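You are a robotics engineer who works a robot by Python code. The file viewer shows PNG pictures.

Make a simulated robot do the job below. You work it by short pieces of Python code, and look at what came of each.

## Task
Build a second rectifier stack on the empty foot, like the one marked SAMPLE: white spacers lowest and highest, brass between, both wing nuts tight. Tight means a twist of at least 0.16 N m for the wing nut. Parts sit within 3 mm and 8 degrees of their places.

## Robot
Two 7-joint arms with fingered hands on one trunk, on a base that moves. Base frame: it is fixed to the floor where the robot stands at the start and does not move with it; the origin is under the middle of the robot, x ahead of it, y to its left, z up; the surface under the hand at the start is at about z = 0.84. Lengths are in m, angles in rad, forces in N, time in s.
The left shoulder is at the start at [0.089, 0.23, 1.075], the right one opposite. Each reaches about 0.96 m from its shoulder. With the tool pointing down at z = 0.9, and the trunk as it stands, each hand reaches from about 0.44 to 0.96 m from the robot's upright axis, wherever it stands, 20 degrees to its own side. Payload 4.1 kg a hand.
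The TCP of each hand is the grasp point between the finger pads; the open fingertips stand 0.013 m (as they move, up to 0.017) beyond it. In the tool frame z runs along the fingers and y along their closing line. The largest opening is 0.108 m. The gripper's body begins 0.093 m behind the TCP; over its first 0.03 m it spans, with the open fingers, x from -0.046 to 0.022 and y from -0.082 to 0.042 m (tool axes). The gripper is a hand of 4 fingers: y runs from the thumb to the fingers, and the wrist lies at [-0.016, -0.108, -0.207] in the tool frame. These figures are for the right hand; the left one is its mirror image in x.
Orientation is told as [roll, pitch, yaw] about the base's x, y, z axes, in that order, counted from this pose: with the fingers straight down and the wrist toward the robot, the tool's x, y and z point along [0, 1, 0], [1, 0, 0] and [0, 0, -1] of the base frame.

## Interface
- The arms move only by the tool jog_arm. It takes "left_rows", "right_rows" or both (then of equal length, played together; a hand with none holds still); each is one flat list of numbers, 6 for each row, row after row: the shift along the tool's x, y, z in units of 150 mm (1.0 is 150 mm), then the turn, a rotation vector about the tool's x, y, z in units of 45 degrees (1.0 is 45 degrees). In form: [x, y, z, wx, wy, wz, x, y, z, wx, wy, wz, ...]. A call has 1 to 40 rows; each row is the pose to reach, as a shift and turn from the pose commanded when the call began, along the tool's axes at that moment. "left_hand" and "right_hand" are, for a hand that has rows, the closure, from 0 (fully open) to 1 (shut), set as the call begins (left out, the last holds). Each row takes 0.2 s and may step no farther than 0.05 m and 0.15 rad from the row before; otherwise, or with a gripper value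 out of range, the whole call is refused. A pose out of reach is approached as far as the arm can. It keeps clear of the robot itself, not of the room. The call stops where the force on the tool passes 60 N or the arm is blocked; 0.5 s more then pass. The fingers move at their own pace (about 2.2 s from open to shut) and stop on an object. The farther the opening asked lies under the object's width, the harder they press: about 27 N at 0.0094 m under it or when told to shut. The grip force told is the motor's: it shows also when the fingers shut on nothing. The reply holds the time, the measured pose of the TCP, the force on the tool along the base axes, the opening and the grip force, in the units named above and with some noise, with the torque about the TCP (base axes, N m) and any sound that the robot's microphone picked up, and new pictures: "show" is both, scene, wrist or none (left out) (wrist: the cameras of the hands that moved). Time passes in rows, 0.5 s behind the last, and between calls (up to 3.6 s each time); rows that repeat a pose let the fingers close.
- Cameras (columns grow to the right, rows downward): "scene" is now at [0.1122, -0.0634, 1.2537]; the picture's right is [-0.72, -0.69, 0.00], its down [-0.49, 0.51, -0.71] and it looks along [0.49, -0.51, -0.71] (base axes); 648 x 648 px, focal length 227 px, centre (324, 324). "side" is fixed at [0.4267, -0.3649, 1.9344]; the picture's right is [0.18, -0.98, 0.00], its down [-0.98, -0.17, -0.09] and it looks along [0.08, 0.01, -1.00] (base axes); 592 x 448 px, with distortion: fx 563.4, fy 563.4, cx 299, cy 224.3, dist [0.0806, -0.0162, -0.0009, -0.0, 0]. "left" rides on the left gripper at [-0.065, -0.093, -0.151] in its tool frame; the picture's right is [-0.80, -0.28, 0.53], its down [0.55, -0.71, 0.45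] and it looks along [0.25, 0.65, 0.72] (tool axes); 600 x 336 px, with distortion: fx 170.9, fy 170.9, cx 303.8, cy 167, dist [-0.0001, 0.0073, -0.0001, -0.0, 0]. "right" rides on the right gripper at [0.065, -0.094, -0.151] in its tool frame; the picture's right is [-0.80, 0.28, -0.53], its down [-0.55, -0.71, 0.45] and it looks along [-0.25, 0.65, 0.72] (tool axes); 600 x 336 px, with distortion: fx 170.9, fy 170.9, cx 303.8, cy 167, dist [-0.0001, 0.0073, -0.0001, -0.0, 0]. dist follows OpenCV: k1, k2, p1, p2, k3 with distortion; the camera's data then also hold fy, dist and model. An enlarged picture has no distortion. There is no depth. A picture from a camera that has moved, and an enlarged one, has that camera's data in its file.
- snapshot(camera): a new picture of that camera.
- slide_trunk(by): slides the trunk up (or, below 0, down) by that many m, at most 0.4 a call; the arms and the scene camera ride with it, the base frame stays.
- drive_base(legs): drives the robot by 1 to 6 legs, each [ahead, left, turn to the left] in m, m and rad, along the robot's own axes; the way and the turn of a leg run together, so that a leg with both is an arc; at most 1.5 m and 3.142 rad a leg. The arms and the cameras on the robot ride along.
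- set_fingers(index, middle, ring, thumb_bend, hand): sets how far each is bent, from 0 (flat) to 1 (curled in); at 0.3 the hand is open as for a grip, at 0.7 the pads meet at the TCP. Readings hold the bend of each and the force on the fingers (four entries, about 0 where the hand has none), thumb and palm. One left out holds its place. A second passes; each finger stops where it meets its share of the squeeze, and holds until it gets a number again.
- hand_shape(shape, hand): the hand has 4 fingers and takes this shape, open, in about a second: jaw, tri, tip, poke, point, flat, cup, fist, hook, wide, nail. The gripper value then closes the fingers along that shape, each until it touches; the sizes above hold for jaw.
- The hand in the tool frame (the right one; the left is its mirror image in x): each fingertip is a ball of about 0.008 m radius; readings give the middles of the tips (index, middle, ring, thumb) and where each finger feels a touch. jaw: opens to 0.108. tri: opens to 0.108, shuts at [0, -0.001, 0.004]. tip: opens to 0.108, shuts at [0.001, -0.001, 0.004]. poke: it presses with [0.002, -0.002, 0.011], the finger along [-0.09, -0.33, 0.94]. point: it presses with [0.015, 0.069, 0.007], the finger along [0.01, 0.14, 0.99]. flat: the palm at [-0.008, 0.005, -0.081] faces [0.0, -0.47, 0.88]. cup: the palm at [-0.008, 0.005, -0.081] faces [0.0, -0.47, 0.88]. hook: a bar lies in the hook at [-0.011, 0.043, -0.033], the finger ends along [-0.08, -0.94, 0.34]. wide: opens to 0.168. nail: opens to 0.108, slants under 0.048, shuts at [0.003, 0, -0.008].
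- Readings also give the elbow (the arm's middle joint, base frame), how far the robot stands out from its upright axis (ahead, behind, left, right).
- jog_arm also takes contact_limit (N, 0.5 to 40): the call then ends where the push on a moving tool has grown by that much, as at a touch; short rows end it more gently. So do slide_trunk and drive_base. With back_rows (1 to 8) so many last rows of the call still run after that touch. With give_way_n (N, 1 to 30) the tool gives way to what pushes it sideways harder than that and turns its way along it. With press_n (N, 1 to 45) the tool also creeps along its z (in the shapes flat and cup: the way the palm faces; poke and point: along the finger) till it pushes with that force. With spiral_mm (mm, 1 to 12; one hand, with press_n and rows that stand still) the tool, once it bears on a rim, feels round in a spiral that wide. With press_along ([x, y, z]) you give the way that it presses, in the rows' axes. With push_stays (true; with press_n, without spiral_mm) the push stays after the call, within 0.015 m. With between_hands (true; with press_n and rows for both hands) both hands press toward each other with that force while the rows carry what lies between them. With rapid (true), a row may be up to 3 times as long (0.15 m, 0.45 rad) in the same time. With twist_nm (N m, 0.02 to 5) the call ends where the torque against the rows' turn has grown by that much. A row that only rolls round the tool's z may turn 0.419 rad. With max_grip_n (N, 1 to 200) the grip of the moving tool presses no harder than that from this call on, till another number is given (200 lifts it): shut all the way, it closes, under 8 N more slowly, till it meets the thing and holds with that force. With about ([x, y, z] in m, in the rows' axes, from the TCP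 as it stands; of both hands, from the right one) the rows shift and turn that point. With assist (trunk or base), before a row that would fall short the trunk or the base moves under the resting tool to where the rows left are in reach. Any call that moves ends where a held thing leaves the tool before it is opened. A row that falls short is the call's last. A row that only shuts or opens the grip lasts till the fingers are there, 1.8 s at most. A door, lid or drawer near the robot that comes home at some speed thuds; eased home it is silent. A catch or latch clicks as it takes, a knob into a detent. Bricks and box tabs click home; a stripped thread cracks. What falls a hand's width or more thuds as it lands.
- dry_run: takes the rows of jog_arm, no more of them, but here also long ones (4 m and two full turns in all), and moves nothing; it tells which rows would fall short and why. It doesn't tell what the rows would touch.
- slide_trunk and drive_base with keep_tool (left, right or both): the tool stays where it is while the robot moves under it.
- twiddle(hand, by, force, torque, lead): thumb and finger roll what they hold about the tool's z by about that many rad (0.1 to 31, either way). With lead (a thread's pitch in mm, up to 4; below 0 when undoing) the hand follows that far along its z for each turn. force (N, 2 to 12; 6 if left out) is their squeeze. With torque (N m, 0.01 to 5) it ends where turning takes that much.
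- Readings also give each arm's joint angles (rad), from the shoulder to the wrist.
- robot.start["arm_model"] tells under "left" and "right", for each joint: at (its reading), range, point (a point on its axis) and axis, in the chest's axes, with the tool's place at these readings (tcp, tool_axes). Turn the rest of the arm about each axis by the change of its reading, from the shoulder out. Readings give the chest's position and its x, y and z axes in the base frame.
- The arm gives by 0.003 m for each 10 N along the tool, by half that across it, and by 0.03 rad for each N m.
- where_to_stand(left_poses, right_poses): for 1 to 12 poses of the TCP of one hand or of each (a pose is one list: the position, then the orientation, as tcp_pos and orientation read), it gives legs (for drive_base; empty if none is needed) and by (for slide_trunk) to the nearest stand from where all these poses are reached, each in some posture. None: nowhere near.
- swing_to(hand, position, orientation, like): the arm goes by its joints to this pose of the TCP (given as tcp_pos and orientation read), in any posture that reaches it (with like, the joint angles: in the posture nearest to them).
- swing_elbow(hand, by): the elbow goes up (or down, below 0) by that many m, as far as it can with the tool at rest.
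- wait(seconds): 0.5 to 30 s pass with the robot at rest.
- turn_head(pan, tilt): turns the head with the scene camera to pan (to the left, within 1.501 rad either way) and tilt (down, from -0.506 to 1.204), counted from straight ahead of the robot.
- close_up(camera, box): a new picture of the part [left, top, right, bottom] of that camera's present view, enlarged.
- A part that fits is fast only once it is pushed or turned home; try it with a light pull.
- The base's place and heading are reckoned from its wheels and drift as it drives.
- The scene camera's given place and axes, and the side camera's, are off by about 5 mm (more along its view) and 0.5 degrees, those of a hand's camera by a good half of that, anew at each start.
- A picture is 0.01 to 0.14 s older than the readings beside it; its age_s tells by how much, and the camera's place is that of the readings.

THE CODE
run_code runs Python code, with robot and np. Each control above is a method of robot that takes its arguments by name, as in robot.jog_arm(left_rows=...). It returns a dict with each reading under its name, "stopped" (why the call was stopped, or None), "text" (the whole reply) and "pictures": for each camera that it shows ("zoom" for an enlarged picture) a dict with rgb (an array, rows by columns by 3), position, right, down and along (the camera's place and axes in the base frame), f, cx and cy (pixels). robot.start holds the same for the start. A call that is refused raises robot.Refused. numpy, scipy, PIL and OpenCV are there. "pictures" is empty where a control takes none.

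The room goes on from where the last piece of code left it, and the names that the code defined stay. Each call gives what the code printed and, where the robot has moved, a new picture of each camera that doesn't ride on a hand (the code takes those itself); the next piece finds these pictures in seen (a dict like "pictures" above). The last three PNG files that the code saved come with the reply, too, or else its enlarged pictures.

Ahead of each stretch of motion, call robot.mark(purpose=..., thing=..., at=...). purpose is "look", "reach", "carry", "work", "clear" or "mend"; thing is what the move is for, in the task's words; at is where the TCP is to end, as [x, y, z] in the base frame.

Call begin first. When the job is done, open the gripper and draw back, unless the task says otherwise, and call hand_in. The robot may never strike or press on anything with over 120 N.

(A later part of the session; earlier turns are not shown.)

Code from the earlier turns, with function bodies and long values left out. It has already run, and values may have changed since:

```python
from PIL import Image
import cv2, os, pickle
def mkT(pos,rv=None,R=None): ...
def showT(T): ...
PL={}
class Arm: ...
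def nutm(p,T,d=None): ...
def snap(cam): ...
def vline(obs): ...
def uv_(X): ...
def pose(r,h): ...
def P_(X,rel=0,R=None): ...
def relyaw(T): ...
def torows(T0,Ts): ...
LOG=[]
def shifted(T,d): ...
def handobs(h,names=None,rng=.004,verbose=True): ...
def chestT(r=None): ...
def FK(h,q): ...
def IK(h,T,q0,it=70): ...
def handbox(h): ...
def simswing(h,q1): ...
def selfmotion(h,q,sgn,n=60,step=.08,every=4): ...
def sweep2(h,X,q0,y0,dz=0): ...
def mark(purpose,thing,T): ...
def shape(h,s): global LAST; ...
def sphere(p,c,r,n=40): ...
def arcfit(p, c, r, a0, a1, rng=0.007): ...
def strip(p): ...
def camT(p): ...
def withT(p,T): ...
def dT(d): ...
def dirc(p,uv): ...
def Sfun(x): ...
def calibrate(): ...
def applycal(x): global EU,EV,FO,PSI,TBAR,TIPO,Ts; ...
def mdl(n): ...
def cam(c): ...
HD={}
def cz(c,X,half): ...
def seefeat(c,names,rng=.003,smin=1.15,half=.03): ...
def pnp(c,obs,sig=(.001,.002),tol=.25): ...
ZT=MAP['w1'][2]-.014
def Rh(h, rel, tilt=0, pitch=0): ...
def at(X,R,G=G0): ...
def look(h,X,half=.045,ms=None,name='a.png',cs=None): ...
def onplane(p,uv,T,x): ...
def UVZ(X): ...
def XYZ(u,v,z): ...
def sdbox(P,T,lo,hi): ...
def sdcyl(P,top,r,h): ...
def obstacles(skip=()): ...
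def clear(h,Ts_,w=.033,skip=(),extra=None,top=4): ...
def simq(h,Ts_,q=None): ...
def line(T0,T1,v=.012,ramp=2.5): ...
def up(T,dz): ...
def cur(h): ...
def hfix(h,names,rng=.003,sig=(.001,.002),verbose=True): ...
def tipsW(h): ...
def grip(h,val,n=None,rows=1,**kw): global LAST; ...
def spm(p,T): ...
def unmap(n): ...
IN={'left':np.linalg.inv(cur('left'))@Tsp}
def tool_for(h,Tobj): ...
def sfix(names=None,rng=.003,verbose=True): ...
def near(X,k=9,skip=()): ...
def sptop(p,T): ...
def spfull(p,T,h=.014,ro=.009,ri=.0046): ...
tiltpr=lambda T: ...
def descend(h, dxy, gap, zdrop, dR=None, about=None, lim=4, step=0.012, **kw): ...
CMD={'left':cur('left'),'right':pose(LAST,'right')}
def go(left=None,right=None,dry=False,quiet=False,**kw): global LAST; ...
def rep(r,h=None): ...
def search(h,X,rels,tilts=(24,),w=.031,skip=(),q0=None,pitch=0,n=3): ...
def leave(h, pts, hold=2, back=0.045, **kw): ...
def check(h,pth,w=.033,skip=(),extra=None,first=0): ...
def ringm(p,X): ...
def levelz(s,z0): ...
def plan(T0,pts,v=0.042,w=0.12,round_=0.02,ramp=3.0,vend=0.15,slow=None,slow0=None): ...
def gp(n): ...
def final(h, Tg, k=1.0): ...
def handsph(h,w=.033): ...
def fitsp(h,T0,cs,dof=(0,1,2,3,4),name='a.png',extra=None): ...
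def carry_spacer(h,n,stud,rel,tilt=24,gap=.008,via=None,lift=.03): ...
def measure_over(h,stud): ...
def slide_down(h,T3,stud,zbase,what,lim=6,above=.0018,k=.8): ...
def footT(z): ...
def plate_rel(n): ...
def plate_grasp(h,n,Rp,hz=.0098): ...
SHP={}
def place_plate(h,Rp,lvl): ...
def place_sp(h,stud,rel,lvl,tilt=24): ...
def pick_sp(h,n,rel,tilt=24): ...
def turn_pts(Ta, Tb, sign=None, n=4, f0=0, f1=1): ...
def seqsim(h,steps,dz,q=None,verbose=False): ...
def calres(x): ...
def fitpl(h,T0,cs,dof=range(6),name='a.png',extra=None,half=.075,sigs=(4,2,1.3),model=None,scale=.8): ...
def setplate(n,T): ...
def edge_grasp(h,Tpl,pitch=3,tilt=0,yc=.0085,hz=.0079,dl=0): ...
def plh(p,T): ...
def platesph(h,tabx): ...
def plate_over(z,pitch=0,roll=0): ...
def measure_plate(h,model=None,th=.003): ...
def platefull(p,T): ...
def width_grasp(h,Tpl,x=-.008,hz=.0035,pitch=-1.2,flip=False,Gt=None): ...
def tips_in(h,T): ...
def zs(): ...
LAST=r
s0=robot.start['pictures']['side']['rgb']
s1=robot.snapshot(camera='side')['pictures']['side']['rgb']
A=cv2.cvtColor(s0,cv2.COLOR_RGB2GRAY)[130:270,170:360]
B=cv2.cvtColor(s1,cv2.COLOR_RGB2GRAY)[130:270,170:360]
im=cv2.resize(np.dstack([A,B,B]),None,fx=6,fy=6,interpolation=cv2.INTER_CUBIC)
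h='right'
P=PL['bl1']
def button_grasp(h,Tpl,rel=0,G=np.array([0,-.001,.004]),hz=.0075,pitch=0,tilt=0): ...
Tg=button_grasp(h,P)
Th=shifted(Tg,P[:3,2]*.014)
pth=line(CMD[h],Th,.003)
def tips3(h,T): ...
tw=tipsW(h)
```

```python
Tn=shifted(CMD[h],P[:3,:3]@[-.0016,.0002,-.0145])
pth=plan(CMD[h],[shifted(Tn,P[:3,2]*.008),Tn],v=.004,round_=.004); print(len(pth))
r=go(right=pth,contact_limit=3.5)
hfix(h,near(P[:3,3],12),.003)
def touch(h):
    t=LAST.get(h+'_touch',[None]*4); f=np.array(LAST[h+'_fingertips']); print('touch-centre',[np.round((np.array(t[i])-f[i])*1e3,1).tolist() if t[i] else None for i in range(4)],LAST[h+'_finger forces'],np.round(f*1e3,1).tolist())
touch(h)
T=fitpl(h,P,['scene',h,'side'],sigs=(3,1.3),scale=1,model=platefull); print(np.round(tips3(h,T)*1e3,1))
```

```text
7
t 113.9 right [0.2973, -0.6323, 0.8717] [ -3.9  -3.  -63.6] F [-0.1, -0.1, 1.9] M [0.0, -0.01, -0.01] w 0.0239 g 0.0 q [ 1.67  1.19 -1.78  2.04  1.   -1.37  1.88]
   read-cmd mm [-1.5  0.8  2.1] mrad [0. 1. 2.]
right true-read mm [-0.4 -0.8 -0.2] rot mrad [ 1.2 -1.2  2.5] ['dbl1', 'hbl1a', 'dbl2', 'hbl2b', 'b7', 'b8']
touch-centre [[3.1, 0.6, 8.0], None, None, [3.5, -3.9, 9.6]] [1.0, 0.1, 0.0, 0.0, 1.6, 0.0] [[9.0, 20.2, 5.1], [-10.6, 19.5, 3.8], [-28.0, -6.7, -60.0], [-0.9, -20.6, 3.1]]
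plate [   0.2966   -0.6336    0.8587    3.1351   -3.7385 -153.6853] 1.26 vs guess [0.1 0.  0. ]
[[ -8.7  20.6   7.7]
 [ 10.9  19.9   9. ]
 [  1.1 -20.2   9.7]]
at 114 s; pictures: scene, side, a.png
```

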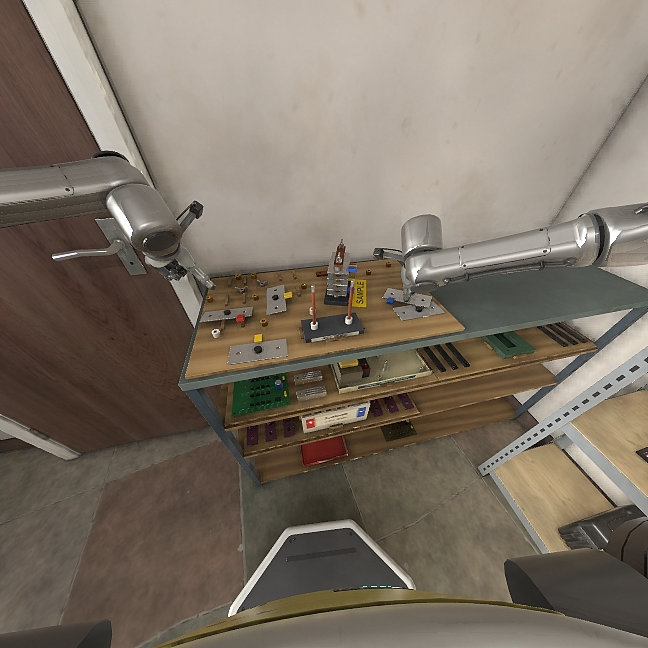

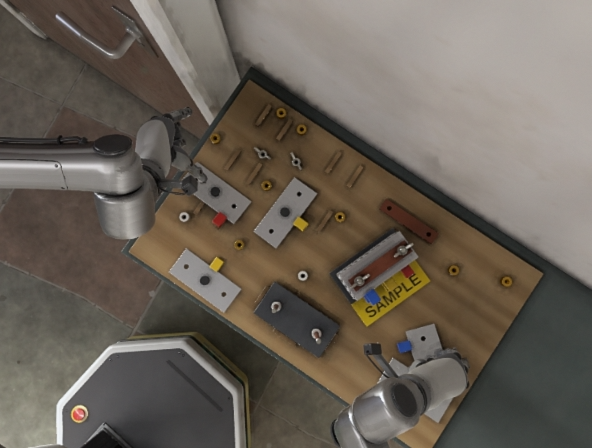

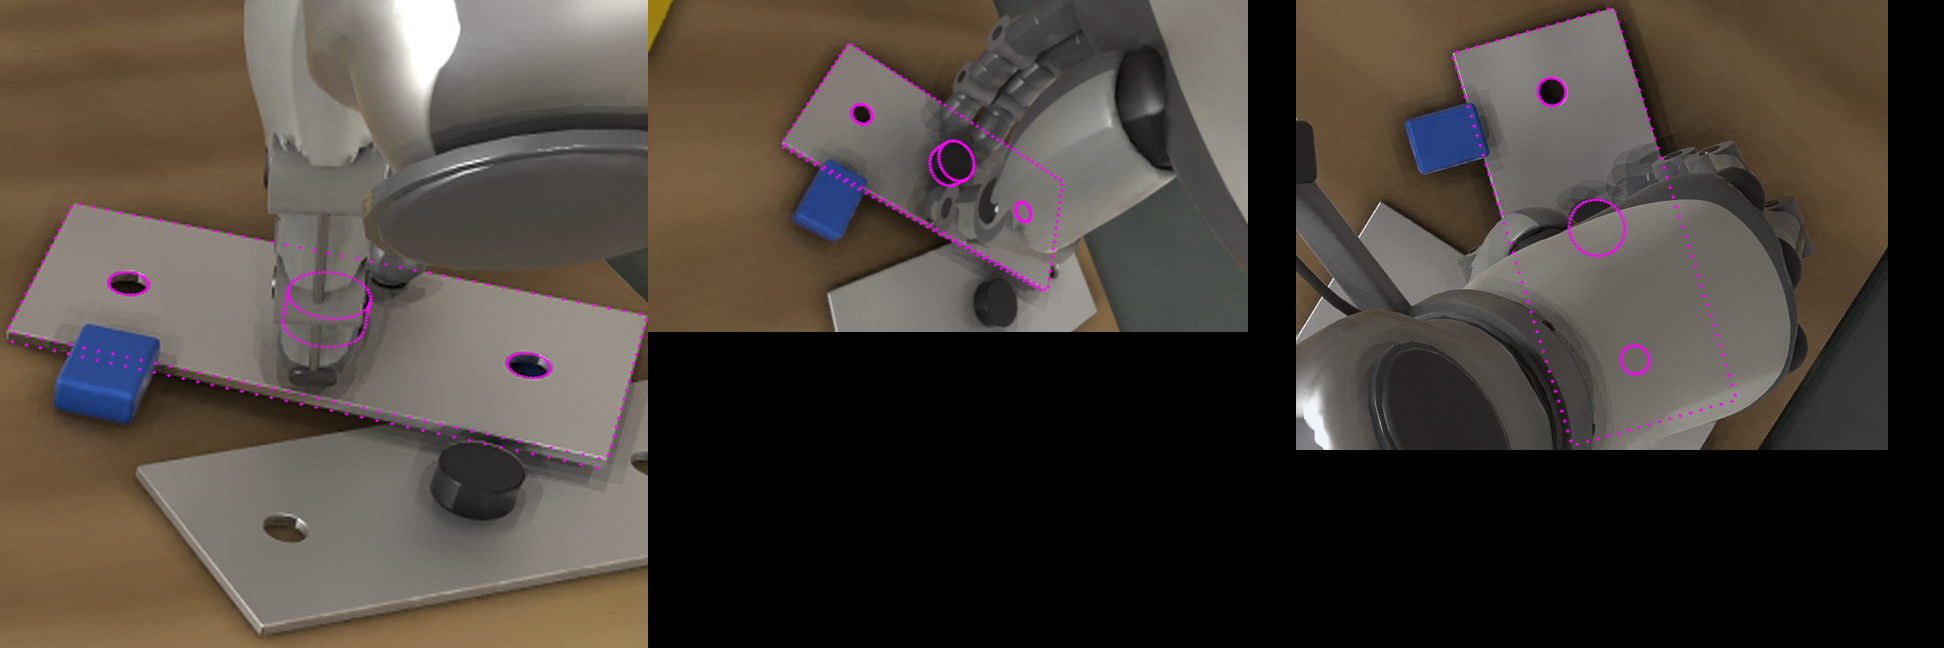

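```python
setplate('bl1',T); P=T
r=grip(h,1,12,press_n=3); touch(h); CMD[h]=pose(LAST,h)
hfix(h,near(P[:3,3],12,['hbl1a','hbl1b','dbl1']),.003)
T=fitpl(h,P,['scene',h,'side'],sigs=(3,1.3),scale=1,model=platefull); print(np.round(tips3(h,T)*1e3,1)); IN[h]=np.linalg.inv(cur(h))@T; print(showT(IN[h]))
```

```text
t 114.6 right [0.2977, -0.6321, 0.872] [ -3.8  -3.  -63.7] F [1.1, -0.2, 5.0] M [0.03, 0.0, -0.05] w 0.0094 g 0.1 q [ 1.67  1.19 -1.77  2.04  1.   -1.37  1.88]
  tips [0.0092, 0.0137, 0.005] [-0.0002, -0.0158, 0.003] [3.5, 0.5, 0.0, 0.1, 2.8, 0.0]
touch-centre [[-3.1, -0.7, 7.4], [3.8, -5.8, 1.9], None, [2.2, 1.4, 7.7]] [3.5, 0.5, 0.0, 0.1, 2.8, 0.0] [[9.2, 13.7, 5.0], [-9.8, 13.1, 4.7], [-28.0, -6.7, -60.0], [-0.2, -15.8, 3.0]]
right true-read mm [-0.5 -0.4 -0.3] rot mrad [ 0.3 -3.4  0.3] ['dbl2', 'hbl2b', 'b7', 'b8']
plate [   0.2966   -0.6335    0.8589    3.0392   -3.8654 -153.7812] 1.25 vs guess [0.  0.1 0.1]
[[ -9.4  13.7   7.9]
 [  9.6  13.1   8.1]
 [  0.  -15.8   9.9]]
[  -0.0002    0.        0.0129 -179.9044    0.2365  179.9475]
at 115 s; pictures: scene, side, a.png
```

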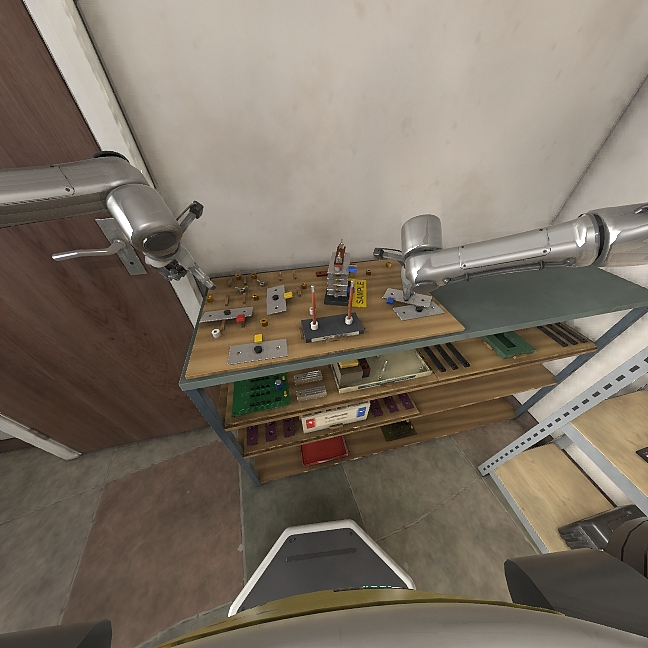

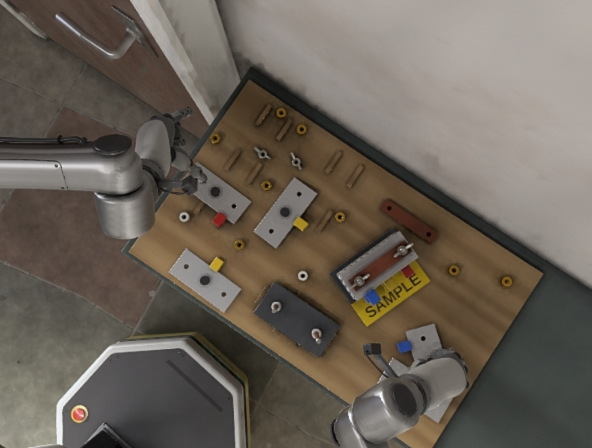

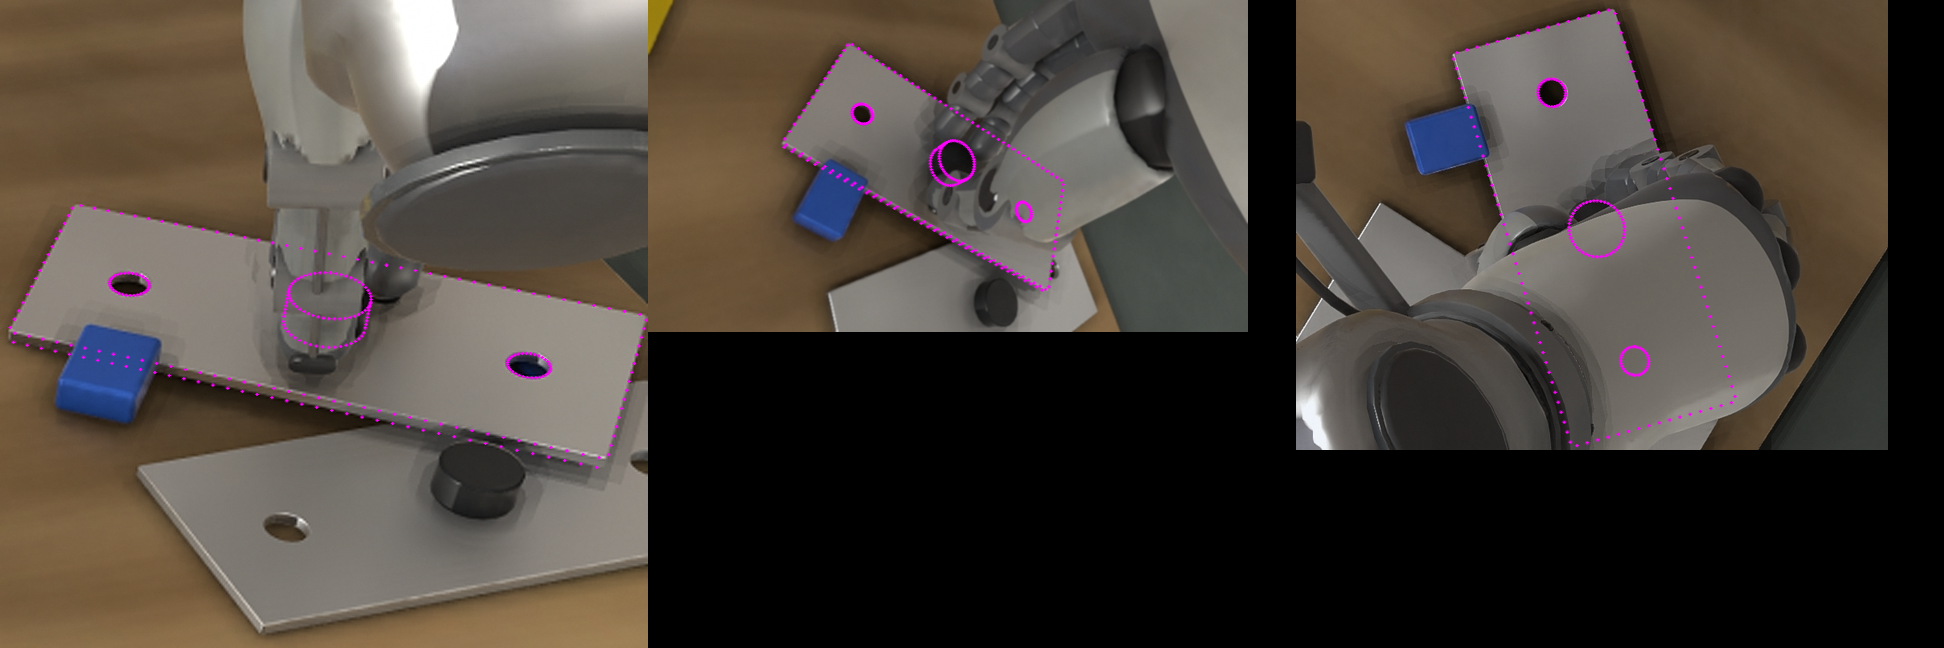

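```python
def wait(s,h=None):
    global LAST
    r=robot.wait(seconds=s); LAST=r; LOG.append({k:v for k,v in r.items() if k!='pictures'}); HD.clear(); rep(r,h); return r
r=wait(.8,h); touch(h); print(r['right_mean force'])
hfix(h,near(P[:3,3],12,['hbl1a','hbl1b','dbl1']),.003)
T=fitpl(h,P,['scene',h,'side'],sigs=(3,1.3),scale=1,model=platefull); print(np.round(tips3(h,T)*1e3,1)); IN[h]=np.linalg.inv(cur(h))@T; print(showT(IN[h]))
```

```text
t 115.4 right [0.2973, -0.6321, 0.8717] [ -3.8  -3.1 -63.8] F [-0.3, 0.9, 3.7] M [0.04, -0.02, -0.04] w 0.0078 g 12.0 q [ 1.67  1.19 -1.78  2.04  1.   -1.37  1.88]
touch-centre [[-4.2, -2.7, 0.9], [3.7, -4.3, 1.4], None, [-0.4, 6.6, 2.8]] [6.2, 5.7, 0.0, 0.0, 12.3, 0.0] [[10.1, 9.5, 5.2], [-9.2, 11.5, 4.3], [-26.9, -6.4, -64.3], [0.5, -14.8, 2.6]]
[0.26, 0.2, 4.03]
right true-read mm [-0.4 -0.6 -0.2] rot mrad [ 0.8 -4.3 -0.7] ['dbl2', 'hbl2b', 'b7', 'b8']
plate [   0.2964   -0.6333    0.8589    2.5598   -4.1595 -153.9713] 1.24 vs guess [-0.1  0.3  0.2]
[[ -9.9   9.7   7.5]
 [  9.4  11.8   8.3]
 [ -0.2 -14.6   9.9]]
[   0.0001   -0.0003    0.0126  179.5688    0.4838 -179.8573]
at 115 s; pictures: scene, side, a.png
```

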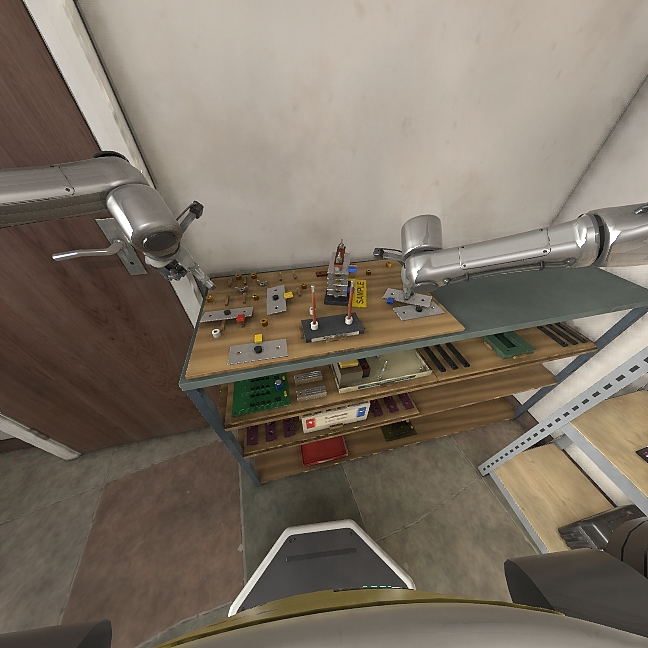

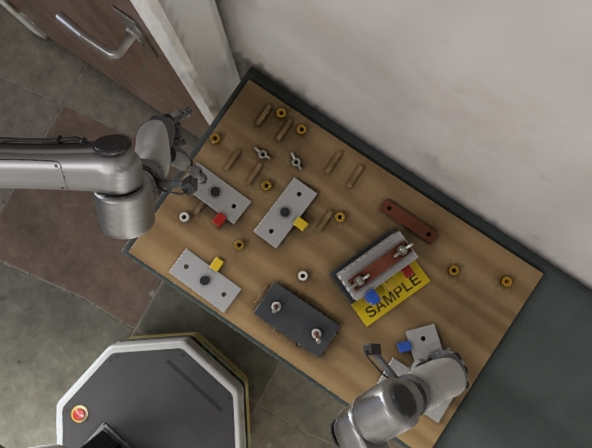

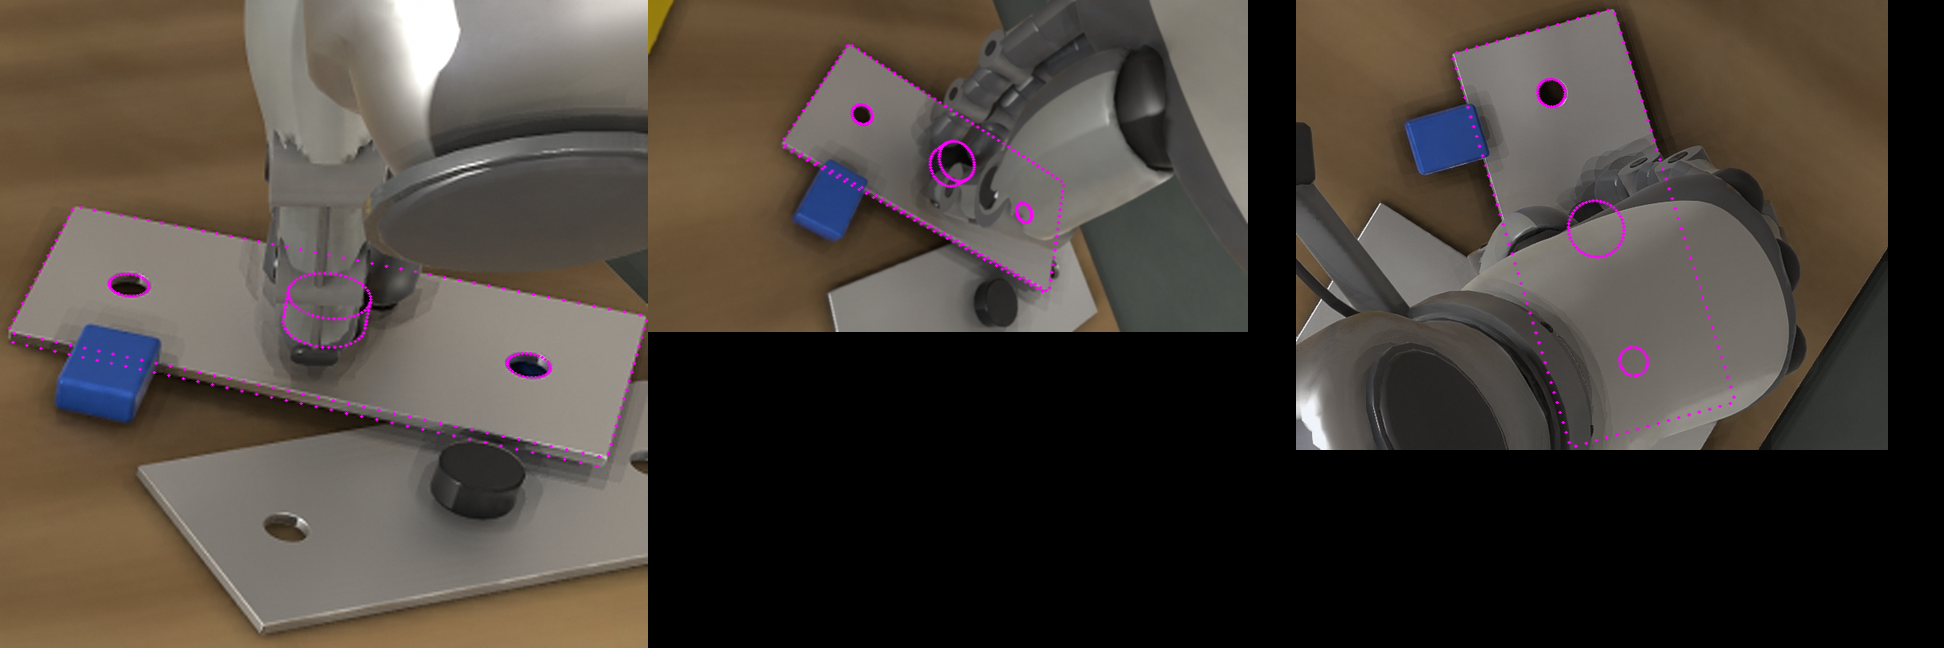

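```python
I0=IN[h].copy()
def inhand(h,names=None,name='a.png'):
    hfix(h,names or near(cur(h)[:3,3],12,['hbl1a','hbl1b','dbl1']),.003,verbose=False); touch(h)
    T=fitpl(h,cur(h)@IN[h],['scene',h,'side'],sigs=(6,3,1.3),scale=1,model=platefull,name=name); IN[h]=np.linalg.inv(cur(h))@T
    print('tips in plate',np.round(tips3(h,T)*1e3,1).tolist(),'IN',showT(IN[h])); return T
pth=[up(CMD[h],z) for z in (.003,.007,.011)]
mark('carry','blue plate',pth[-1]); r=go(right=pth); T=inhand(h)
```

```text
t 116.5 right [0.2966, -0.633, 0.8814] [ -4.   -2.9 -63.7] F [-0.3, -0.8, -0.2] M [-0.05, 0.03, 0.0] w 0.0062 g 8.2 q [ 1.68  1.19 -1.76  2.04  1.02 -1.38  1.86]
   read-cmd mm [-1.1 -0.9 -1.6] mrad [0. 4. 1.]
touch-centre [[-3.7, 0.0, 7.6], [3.7, -2.6, 6.5], None, [-2.2, -1.2, 7.7]] [2.3, 3.5, 0.0, 0.0, 5.6, 0.0] [[8.6, 5.8, 3.6], [-9.0, 9.9, 3.9], [-27.1, -4.9, -70.7], [1.4, -7.9, 1.7]]
plate [   0.2959   -0.6337    0.8635    1.762    -6.7861 -154.6869] 1.27 vs guess [-1.   0.3 -4.8]
tips in plate [[-8.2, 6.6, 14.4], [9.3, 10.9, 13.3], [-0.8, -7.0, 15.6]] IN [  -0.0003   -0.0012    0.0174  178.7225    2.9184 -179.3914]
at 117 s; pictures: scene, side, a.png
```

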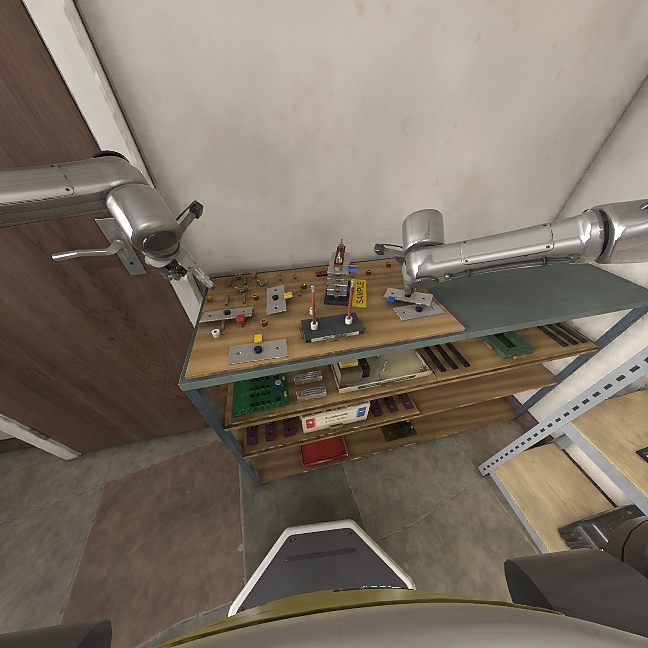

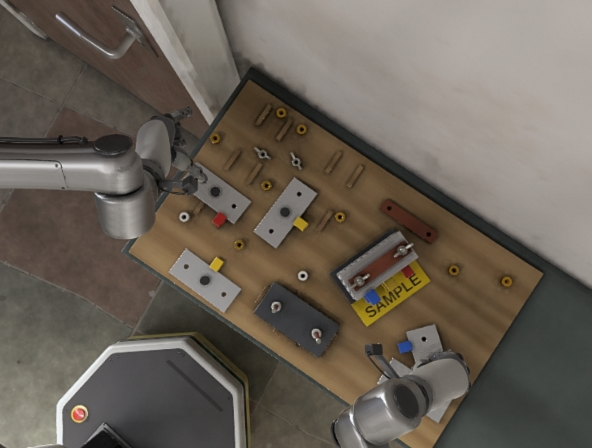

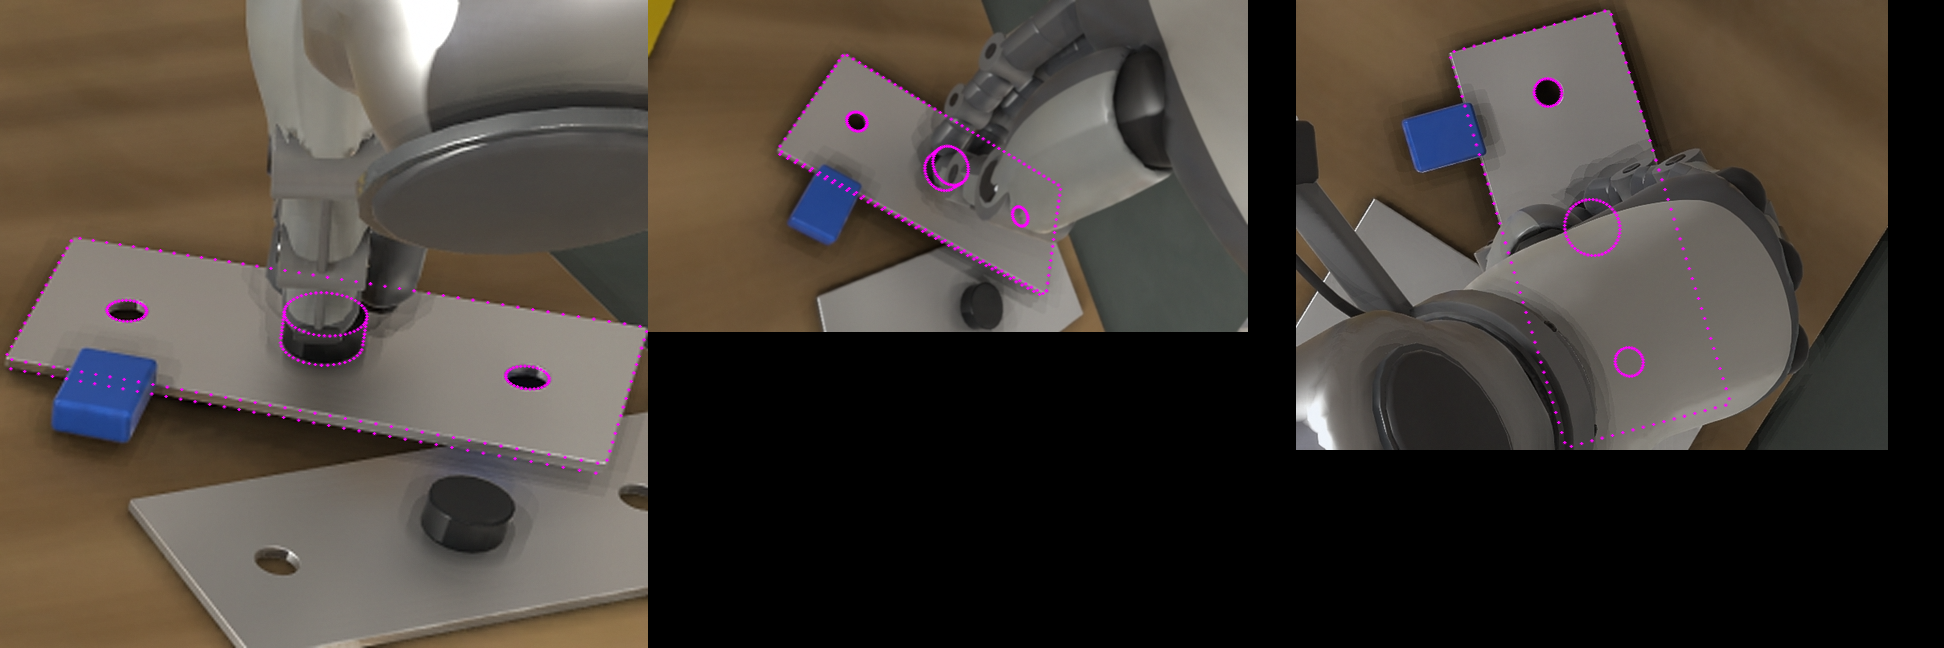

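```python
print('IN left',showT(IN['left']))
for l in LOG:
    if l['time'] in (25.4,29.3,31.5): 
        Tt=pose(l,'left'); f=np.array(l['left_fingertips'])[[0,3]].mean(0); print(l['time'],'ball z over board',round((Tt[:3,:3]@f+Tt[:3,3])[2]-ZT,4),'spacer top over balls now', round(((Tt[:3,:3]@(IN['left'][:3,3]-f))[2]),4))
X=T[:3,3]+T[:3,0]*-.035
p0=cz(h,X,.04); keepHD=dict(HD); L0=LAST
r=wait(.5,h); touch(h); Lnew=LAST
LAST=L0; HD.update(keepHD); p1=cz(h,X,.04); LAST=Lnew; HD.clear()
A=cv2.cvtColor(p0['rgb'],cv2.COLOR_RGB2GRAY);B=cv2.cvtColor(p1['rgb'],cv2.COLOR_RGB2GRAY); Image.fromarray(cv2.resize(np.dstack([A,B,B]),None,fx=2,fy=2,interpolation=cv2.INTER_CUBIC)).save('b.png')
T=inhand(h)
```

```text
IN left [  -0.0001    0.0007   -0.0125 -159.7533   11.9724   58.1609]
25.4 ball z over board 0.0109 spacer top over balls now 0.0034
29.3 ball z over board 0.1561 spacer top over balls now 0.0041
31.5 ball z over board 0.1322 spacer top over balls now 0.0041
t 117.0 right [0.2966, -0.633, 0.8817] [ -4.   -3.  -63.7] F [-0.1, -0.4, -0.2] M [0.01, 0.02, 0.02] w 0.0062 g 8.3 q [ 1.68  1.2  -1.76  2.04  1.01 -1.38  1.86]
touch-centre [[-5.0, 0.0, 7.9], [3.5, -4.0, 7.4], None, [-2.6, -0.9, 8.7]] [2.0, 2.6, 0.0, 0.0, 4.0, 0.0] [[8.4, 5.8, 3.4], [-9.0, 9.9, 3.9], [-27.1, -4.9, -70.7], [1.4, -7.9, 1.7]]
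touch-centre [[-5.0, 0.0, 7.9], [3.5, -4.0, 7.4], None, [-2.6, -0.9, 8.7]] [2.0, 2.6, 0.0, 0.0, 4.0, 0.0] [[8.4, 5.8, 3.4], [-9.0, 9.9, 3.9], [-27.1, -4.9, -70.7], [1.4, -7.9, 1.7]]
plate [   0.2956   -0.6334    0.8635    2.7962   -8.0983 -154.0883] 1.27 vs guess [-0.2  0.1 -0.2]
tips in plate [[-7.7, 7.1, 14.9], [9.6, 11.2, 13.1], [-0.6, -6.6, 16.0]] IN [ -0.0004  -0.0014   0.0176 179.6735   4.1403 179.9579]
at 117 s; pictures: scene, side, b.png, a.png
```

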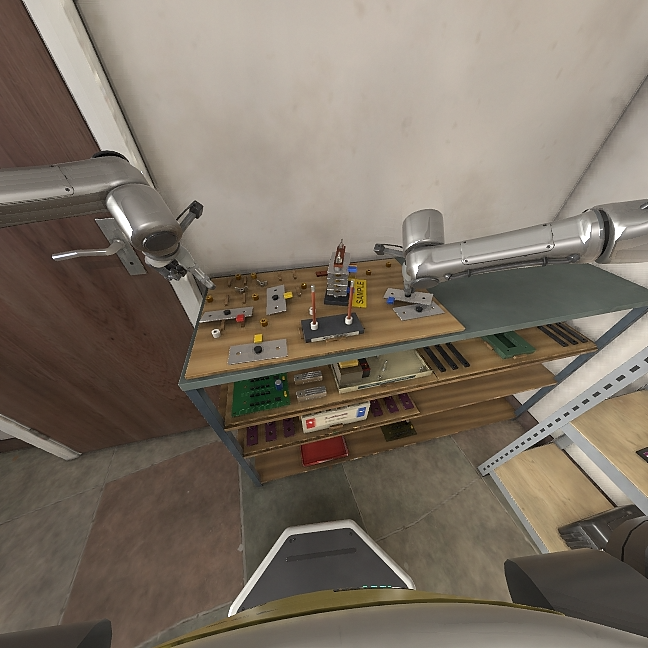

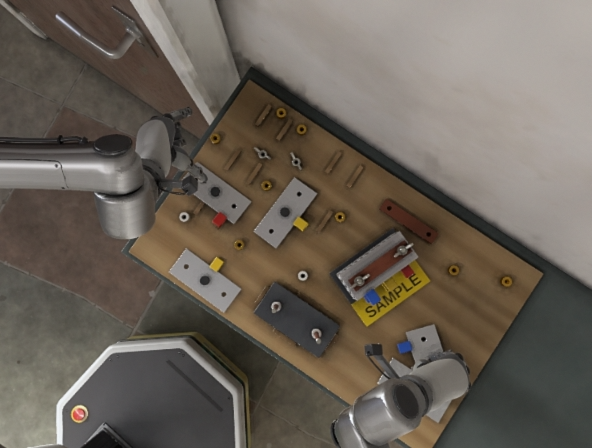

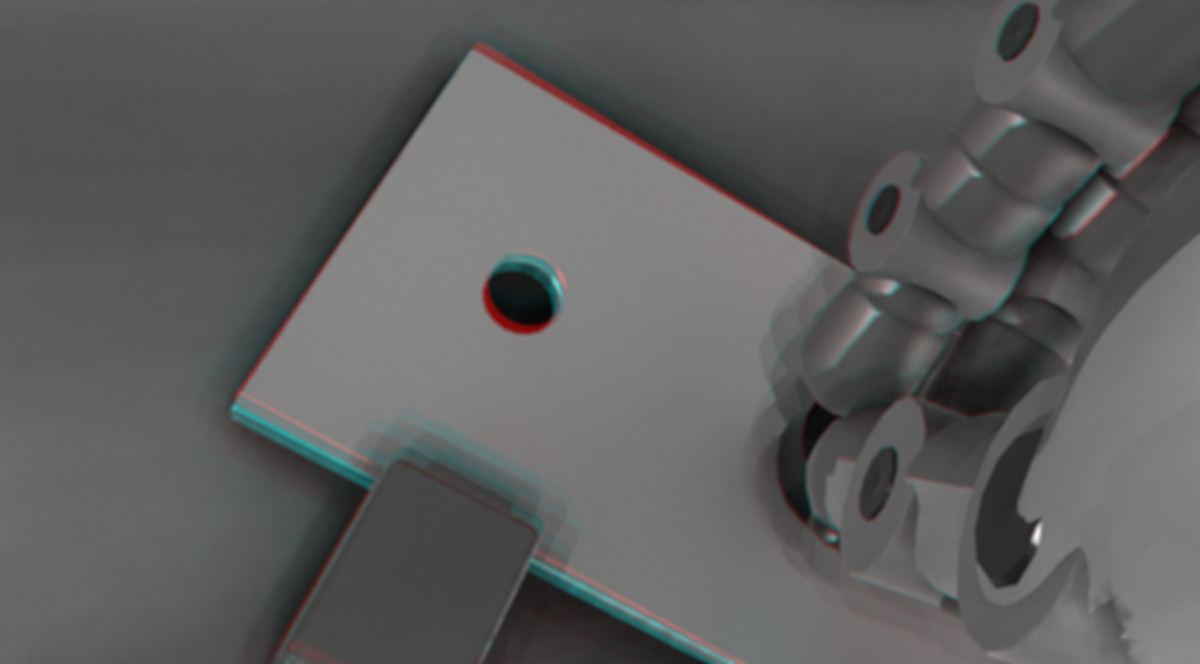

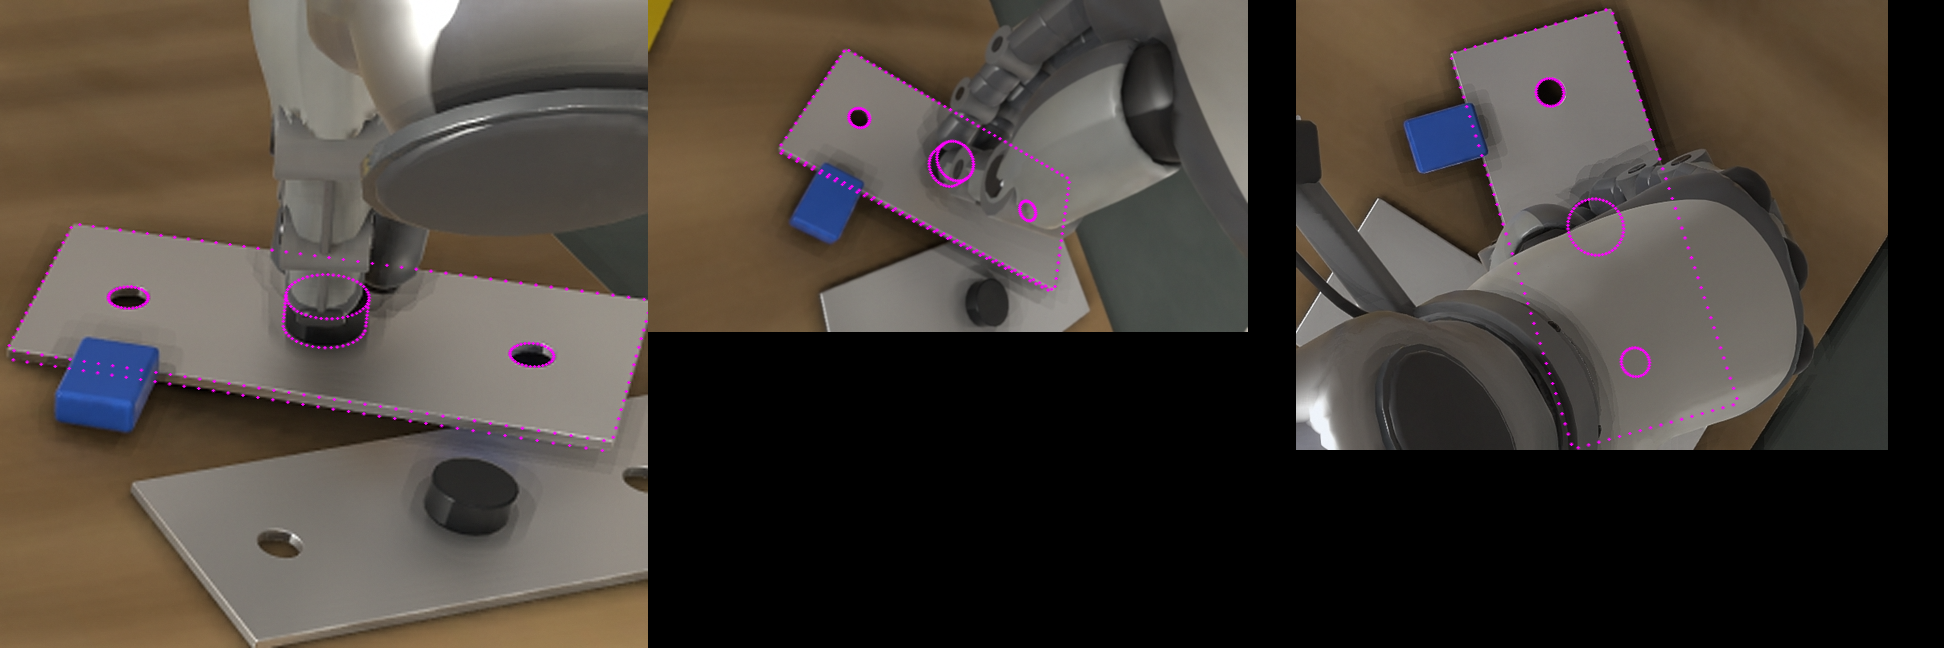

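```python
def creep(h,X,s,half=.04):
    global LAST
    p0=cz(h,X,half); keepHD=dict(HD); L0=LAST
    r=wait(s,h); print(r[h+'_mean force']); Lnew=LAST
    LAST=L0; HD.update(keepHD); p1=cz(h,X,half); LAST=Lnew; HD.clear()
    A=cv2.cvtColor(p0['rgb'],cv2.COLOR_RGB2GRAY);B=cv2.cvtColor(p1['rgb'],cv2.COLOR_RGB2GRAY); Image.fromarray(cv2.resize(np.dstack([A,B,B]),None,fx=2,fy=2,interpolation=cv2.INTER_CUBIC)).save('b.png')
creep(h,T[:3,3],1.0,.065); T=inhand(h)
```

```text
t 118.0 right [0.2965, -0.633, 0.8816] [ -4.   -3.  -63.7] F [-1.0, -0.9, -0.5] M [0.02, 0.0, -0.01] w 0.0062 g 8.4 q [ 1.68  1.2  -1.76  2.04  1.01 -1.38  1.86]
[0.06, 0.06, -0.12]
touch-centre [[-4.6, -0.4, 7.8], [3.7, -2.5, 6.2], None, [-1.9, -1.6, 9.4]] [2.1, 2.5, 0.0, 0.0, 3.9, 0.0] [[8.4, 5.8, 3.4], [-9.0, 9.9, 3.9], [-27.1, -4.9, -70.7], [1.4, -7.9, 1.7]]
plate [   0.2956   -0.6335    0.8635    2.7992   -8.0272 -154.0838] 1.27 vs guess [-0.1 -0.1 -0.1]
tips in plate [[-7.8, 7.1, 15.0], [9.5, 11.2, 13.3], [-0.7, -6.6, 16.1]] IN [ -0.0004  -0.0014   0.0177 179.7264   4.0765 179.9409]
at 118 s; pictures: scene, side, b.png, a.png
```

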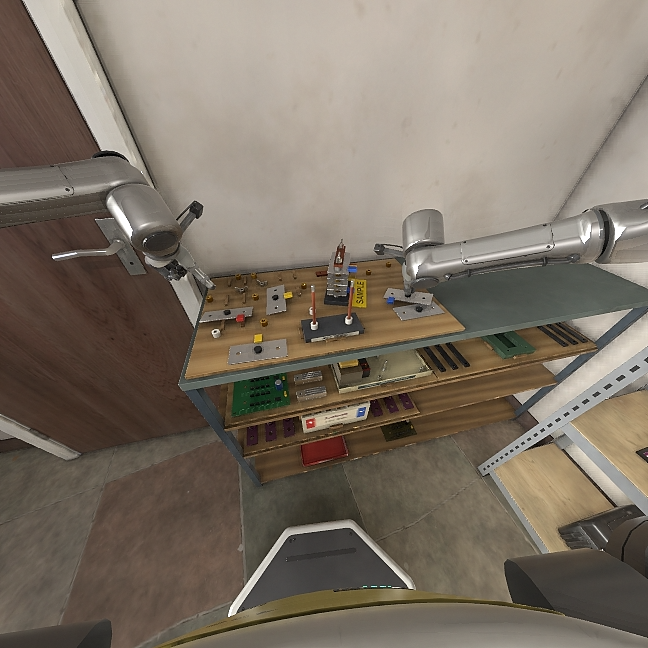

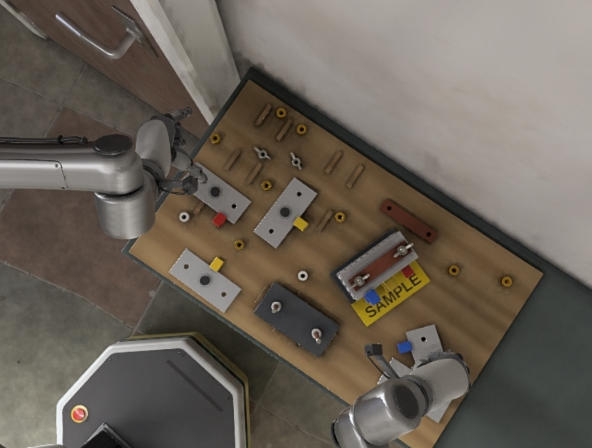

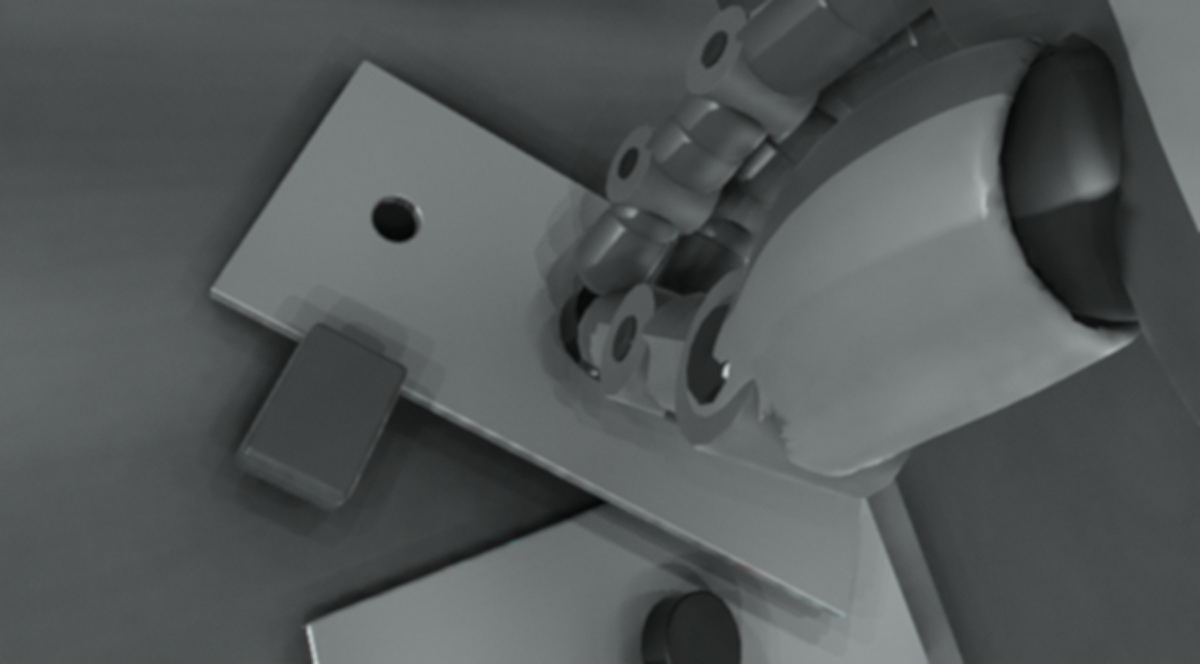

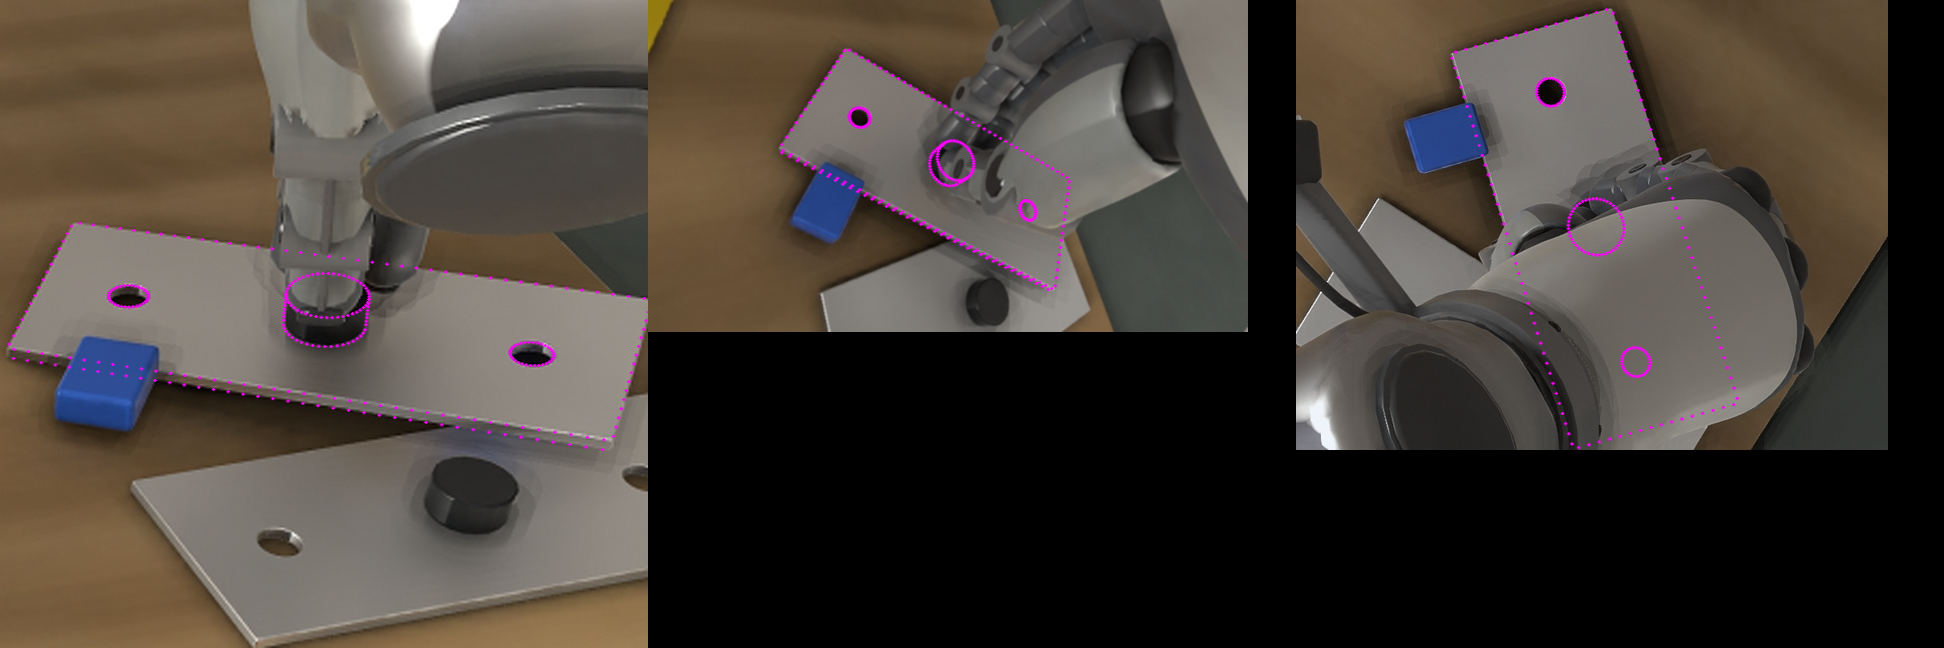

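```python
Tp0=cur(h)@IN[h]; print(UVZ(Tp0[:3,3]))
e=(cur(h)-CMD[h])[:3,3]
Tp1=mkT(XYZ(.49,-.425,ZT+.034),R=footT(0)[:3,:3]); T1=shifted(tool_for(h,Tp1),-e)
a=up(CMD[h],.016); pts=[a]+turn_pts(a,T1,n=3)
pth=plan(CMD[h],pts,v=.012,w=.08,round_=.01,slow0=(.006,.005)); print(len(pth))
SHP[h]='tri' if False else SHP.get(h); print(SHP)
print(simq(h,pth)[1]); S=platesph(h,-.04); O=obstacles(['bl1'])
Pp=np.vstack([S[:,:3]@T_[:3,:3].T+T_[:3,3] for T_ in pth[3:]]); print(sorted([(round(float(f(Pp).min()*1e3),1),k) for k,f in O.items()])[:4])
```

```text
[[ 0.5247 -0.4618  0.8635]]
15
{'right': None}
q [ 1.66  1.44 -1.72  2.17  1.11 -0.84  1.22] margin 0.34(j4) err 0.0000 dq 0.08 elb [ 0.1  -0.65  1.18]
[(20.4, 'table'), (22.8, 'bl2'), (67.1, 'sample'), (76.7, 'foot')]
at 118 s; pictures: none, as the robot has not moved
```

```python
print('before',showT(IN[h])); mark('carry','blue plate',T1); r=go(right=pth); T=inhand(h)
```

```text
before [ -0.0004  -0.0014   0.0177 179.7264   4.0765 179.9409]
t 121.5 right [0.2775, -0.5876, 0.9017] [  3.8  -0.2 -23.9] F [0.6, 0.6, -0.5] M [-0.01, 0.02, 0.01] w 0.0054 g 11.6 q [ 1.66  1.43 -1.71  2.16  1.11 -0.85  1.22]
   read-cmd mm [-2.3 -1.6 -1.7] mrad [-4.  2. -5.]
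touch-centre [[-4.6, 1.2, 6.3], [3.6, -3.7, 7.9], None, [-0.5, -1.9, 9.5]] [3.7, 4.1, 0.0, 0.0, 6.2, 0.0] [[9.1, 6.3, 4.3], [-10.2, 8.7, 3.0], [-27.1, -4.9, -70.7], [1.4, -7.3, 2.5]]
plate [   0.279    -0.5854    0.884     0.9514  -11.7881 -113.424 ] 1.23 vs guess [ 0.8 -0.5  0.8]
tips in plate [[-5.8, 7.0, 14.7], [13.2, 9.2, 10.7], [2.0, -6.7, 14.6]] IN [  -0.0005   -0.0004    0.017  -179.3076   15.6411  179.4762]
at 121 s; pictures: scene, side, a.png
```

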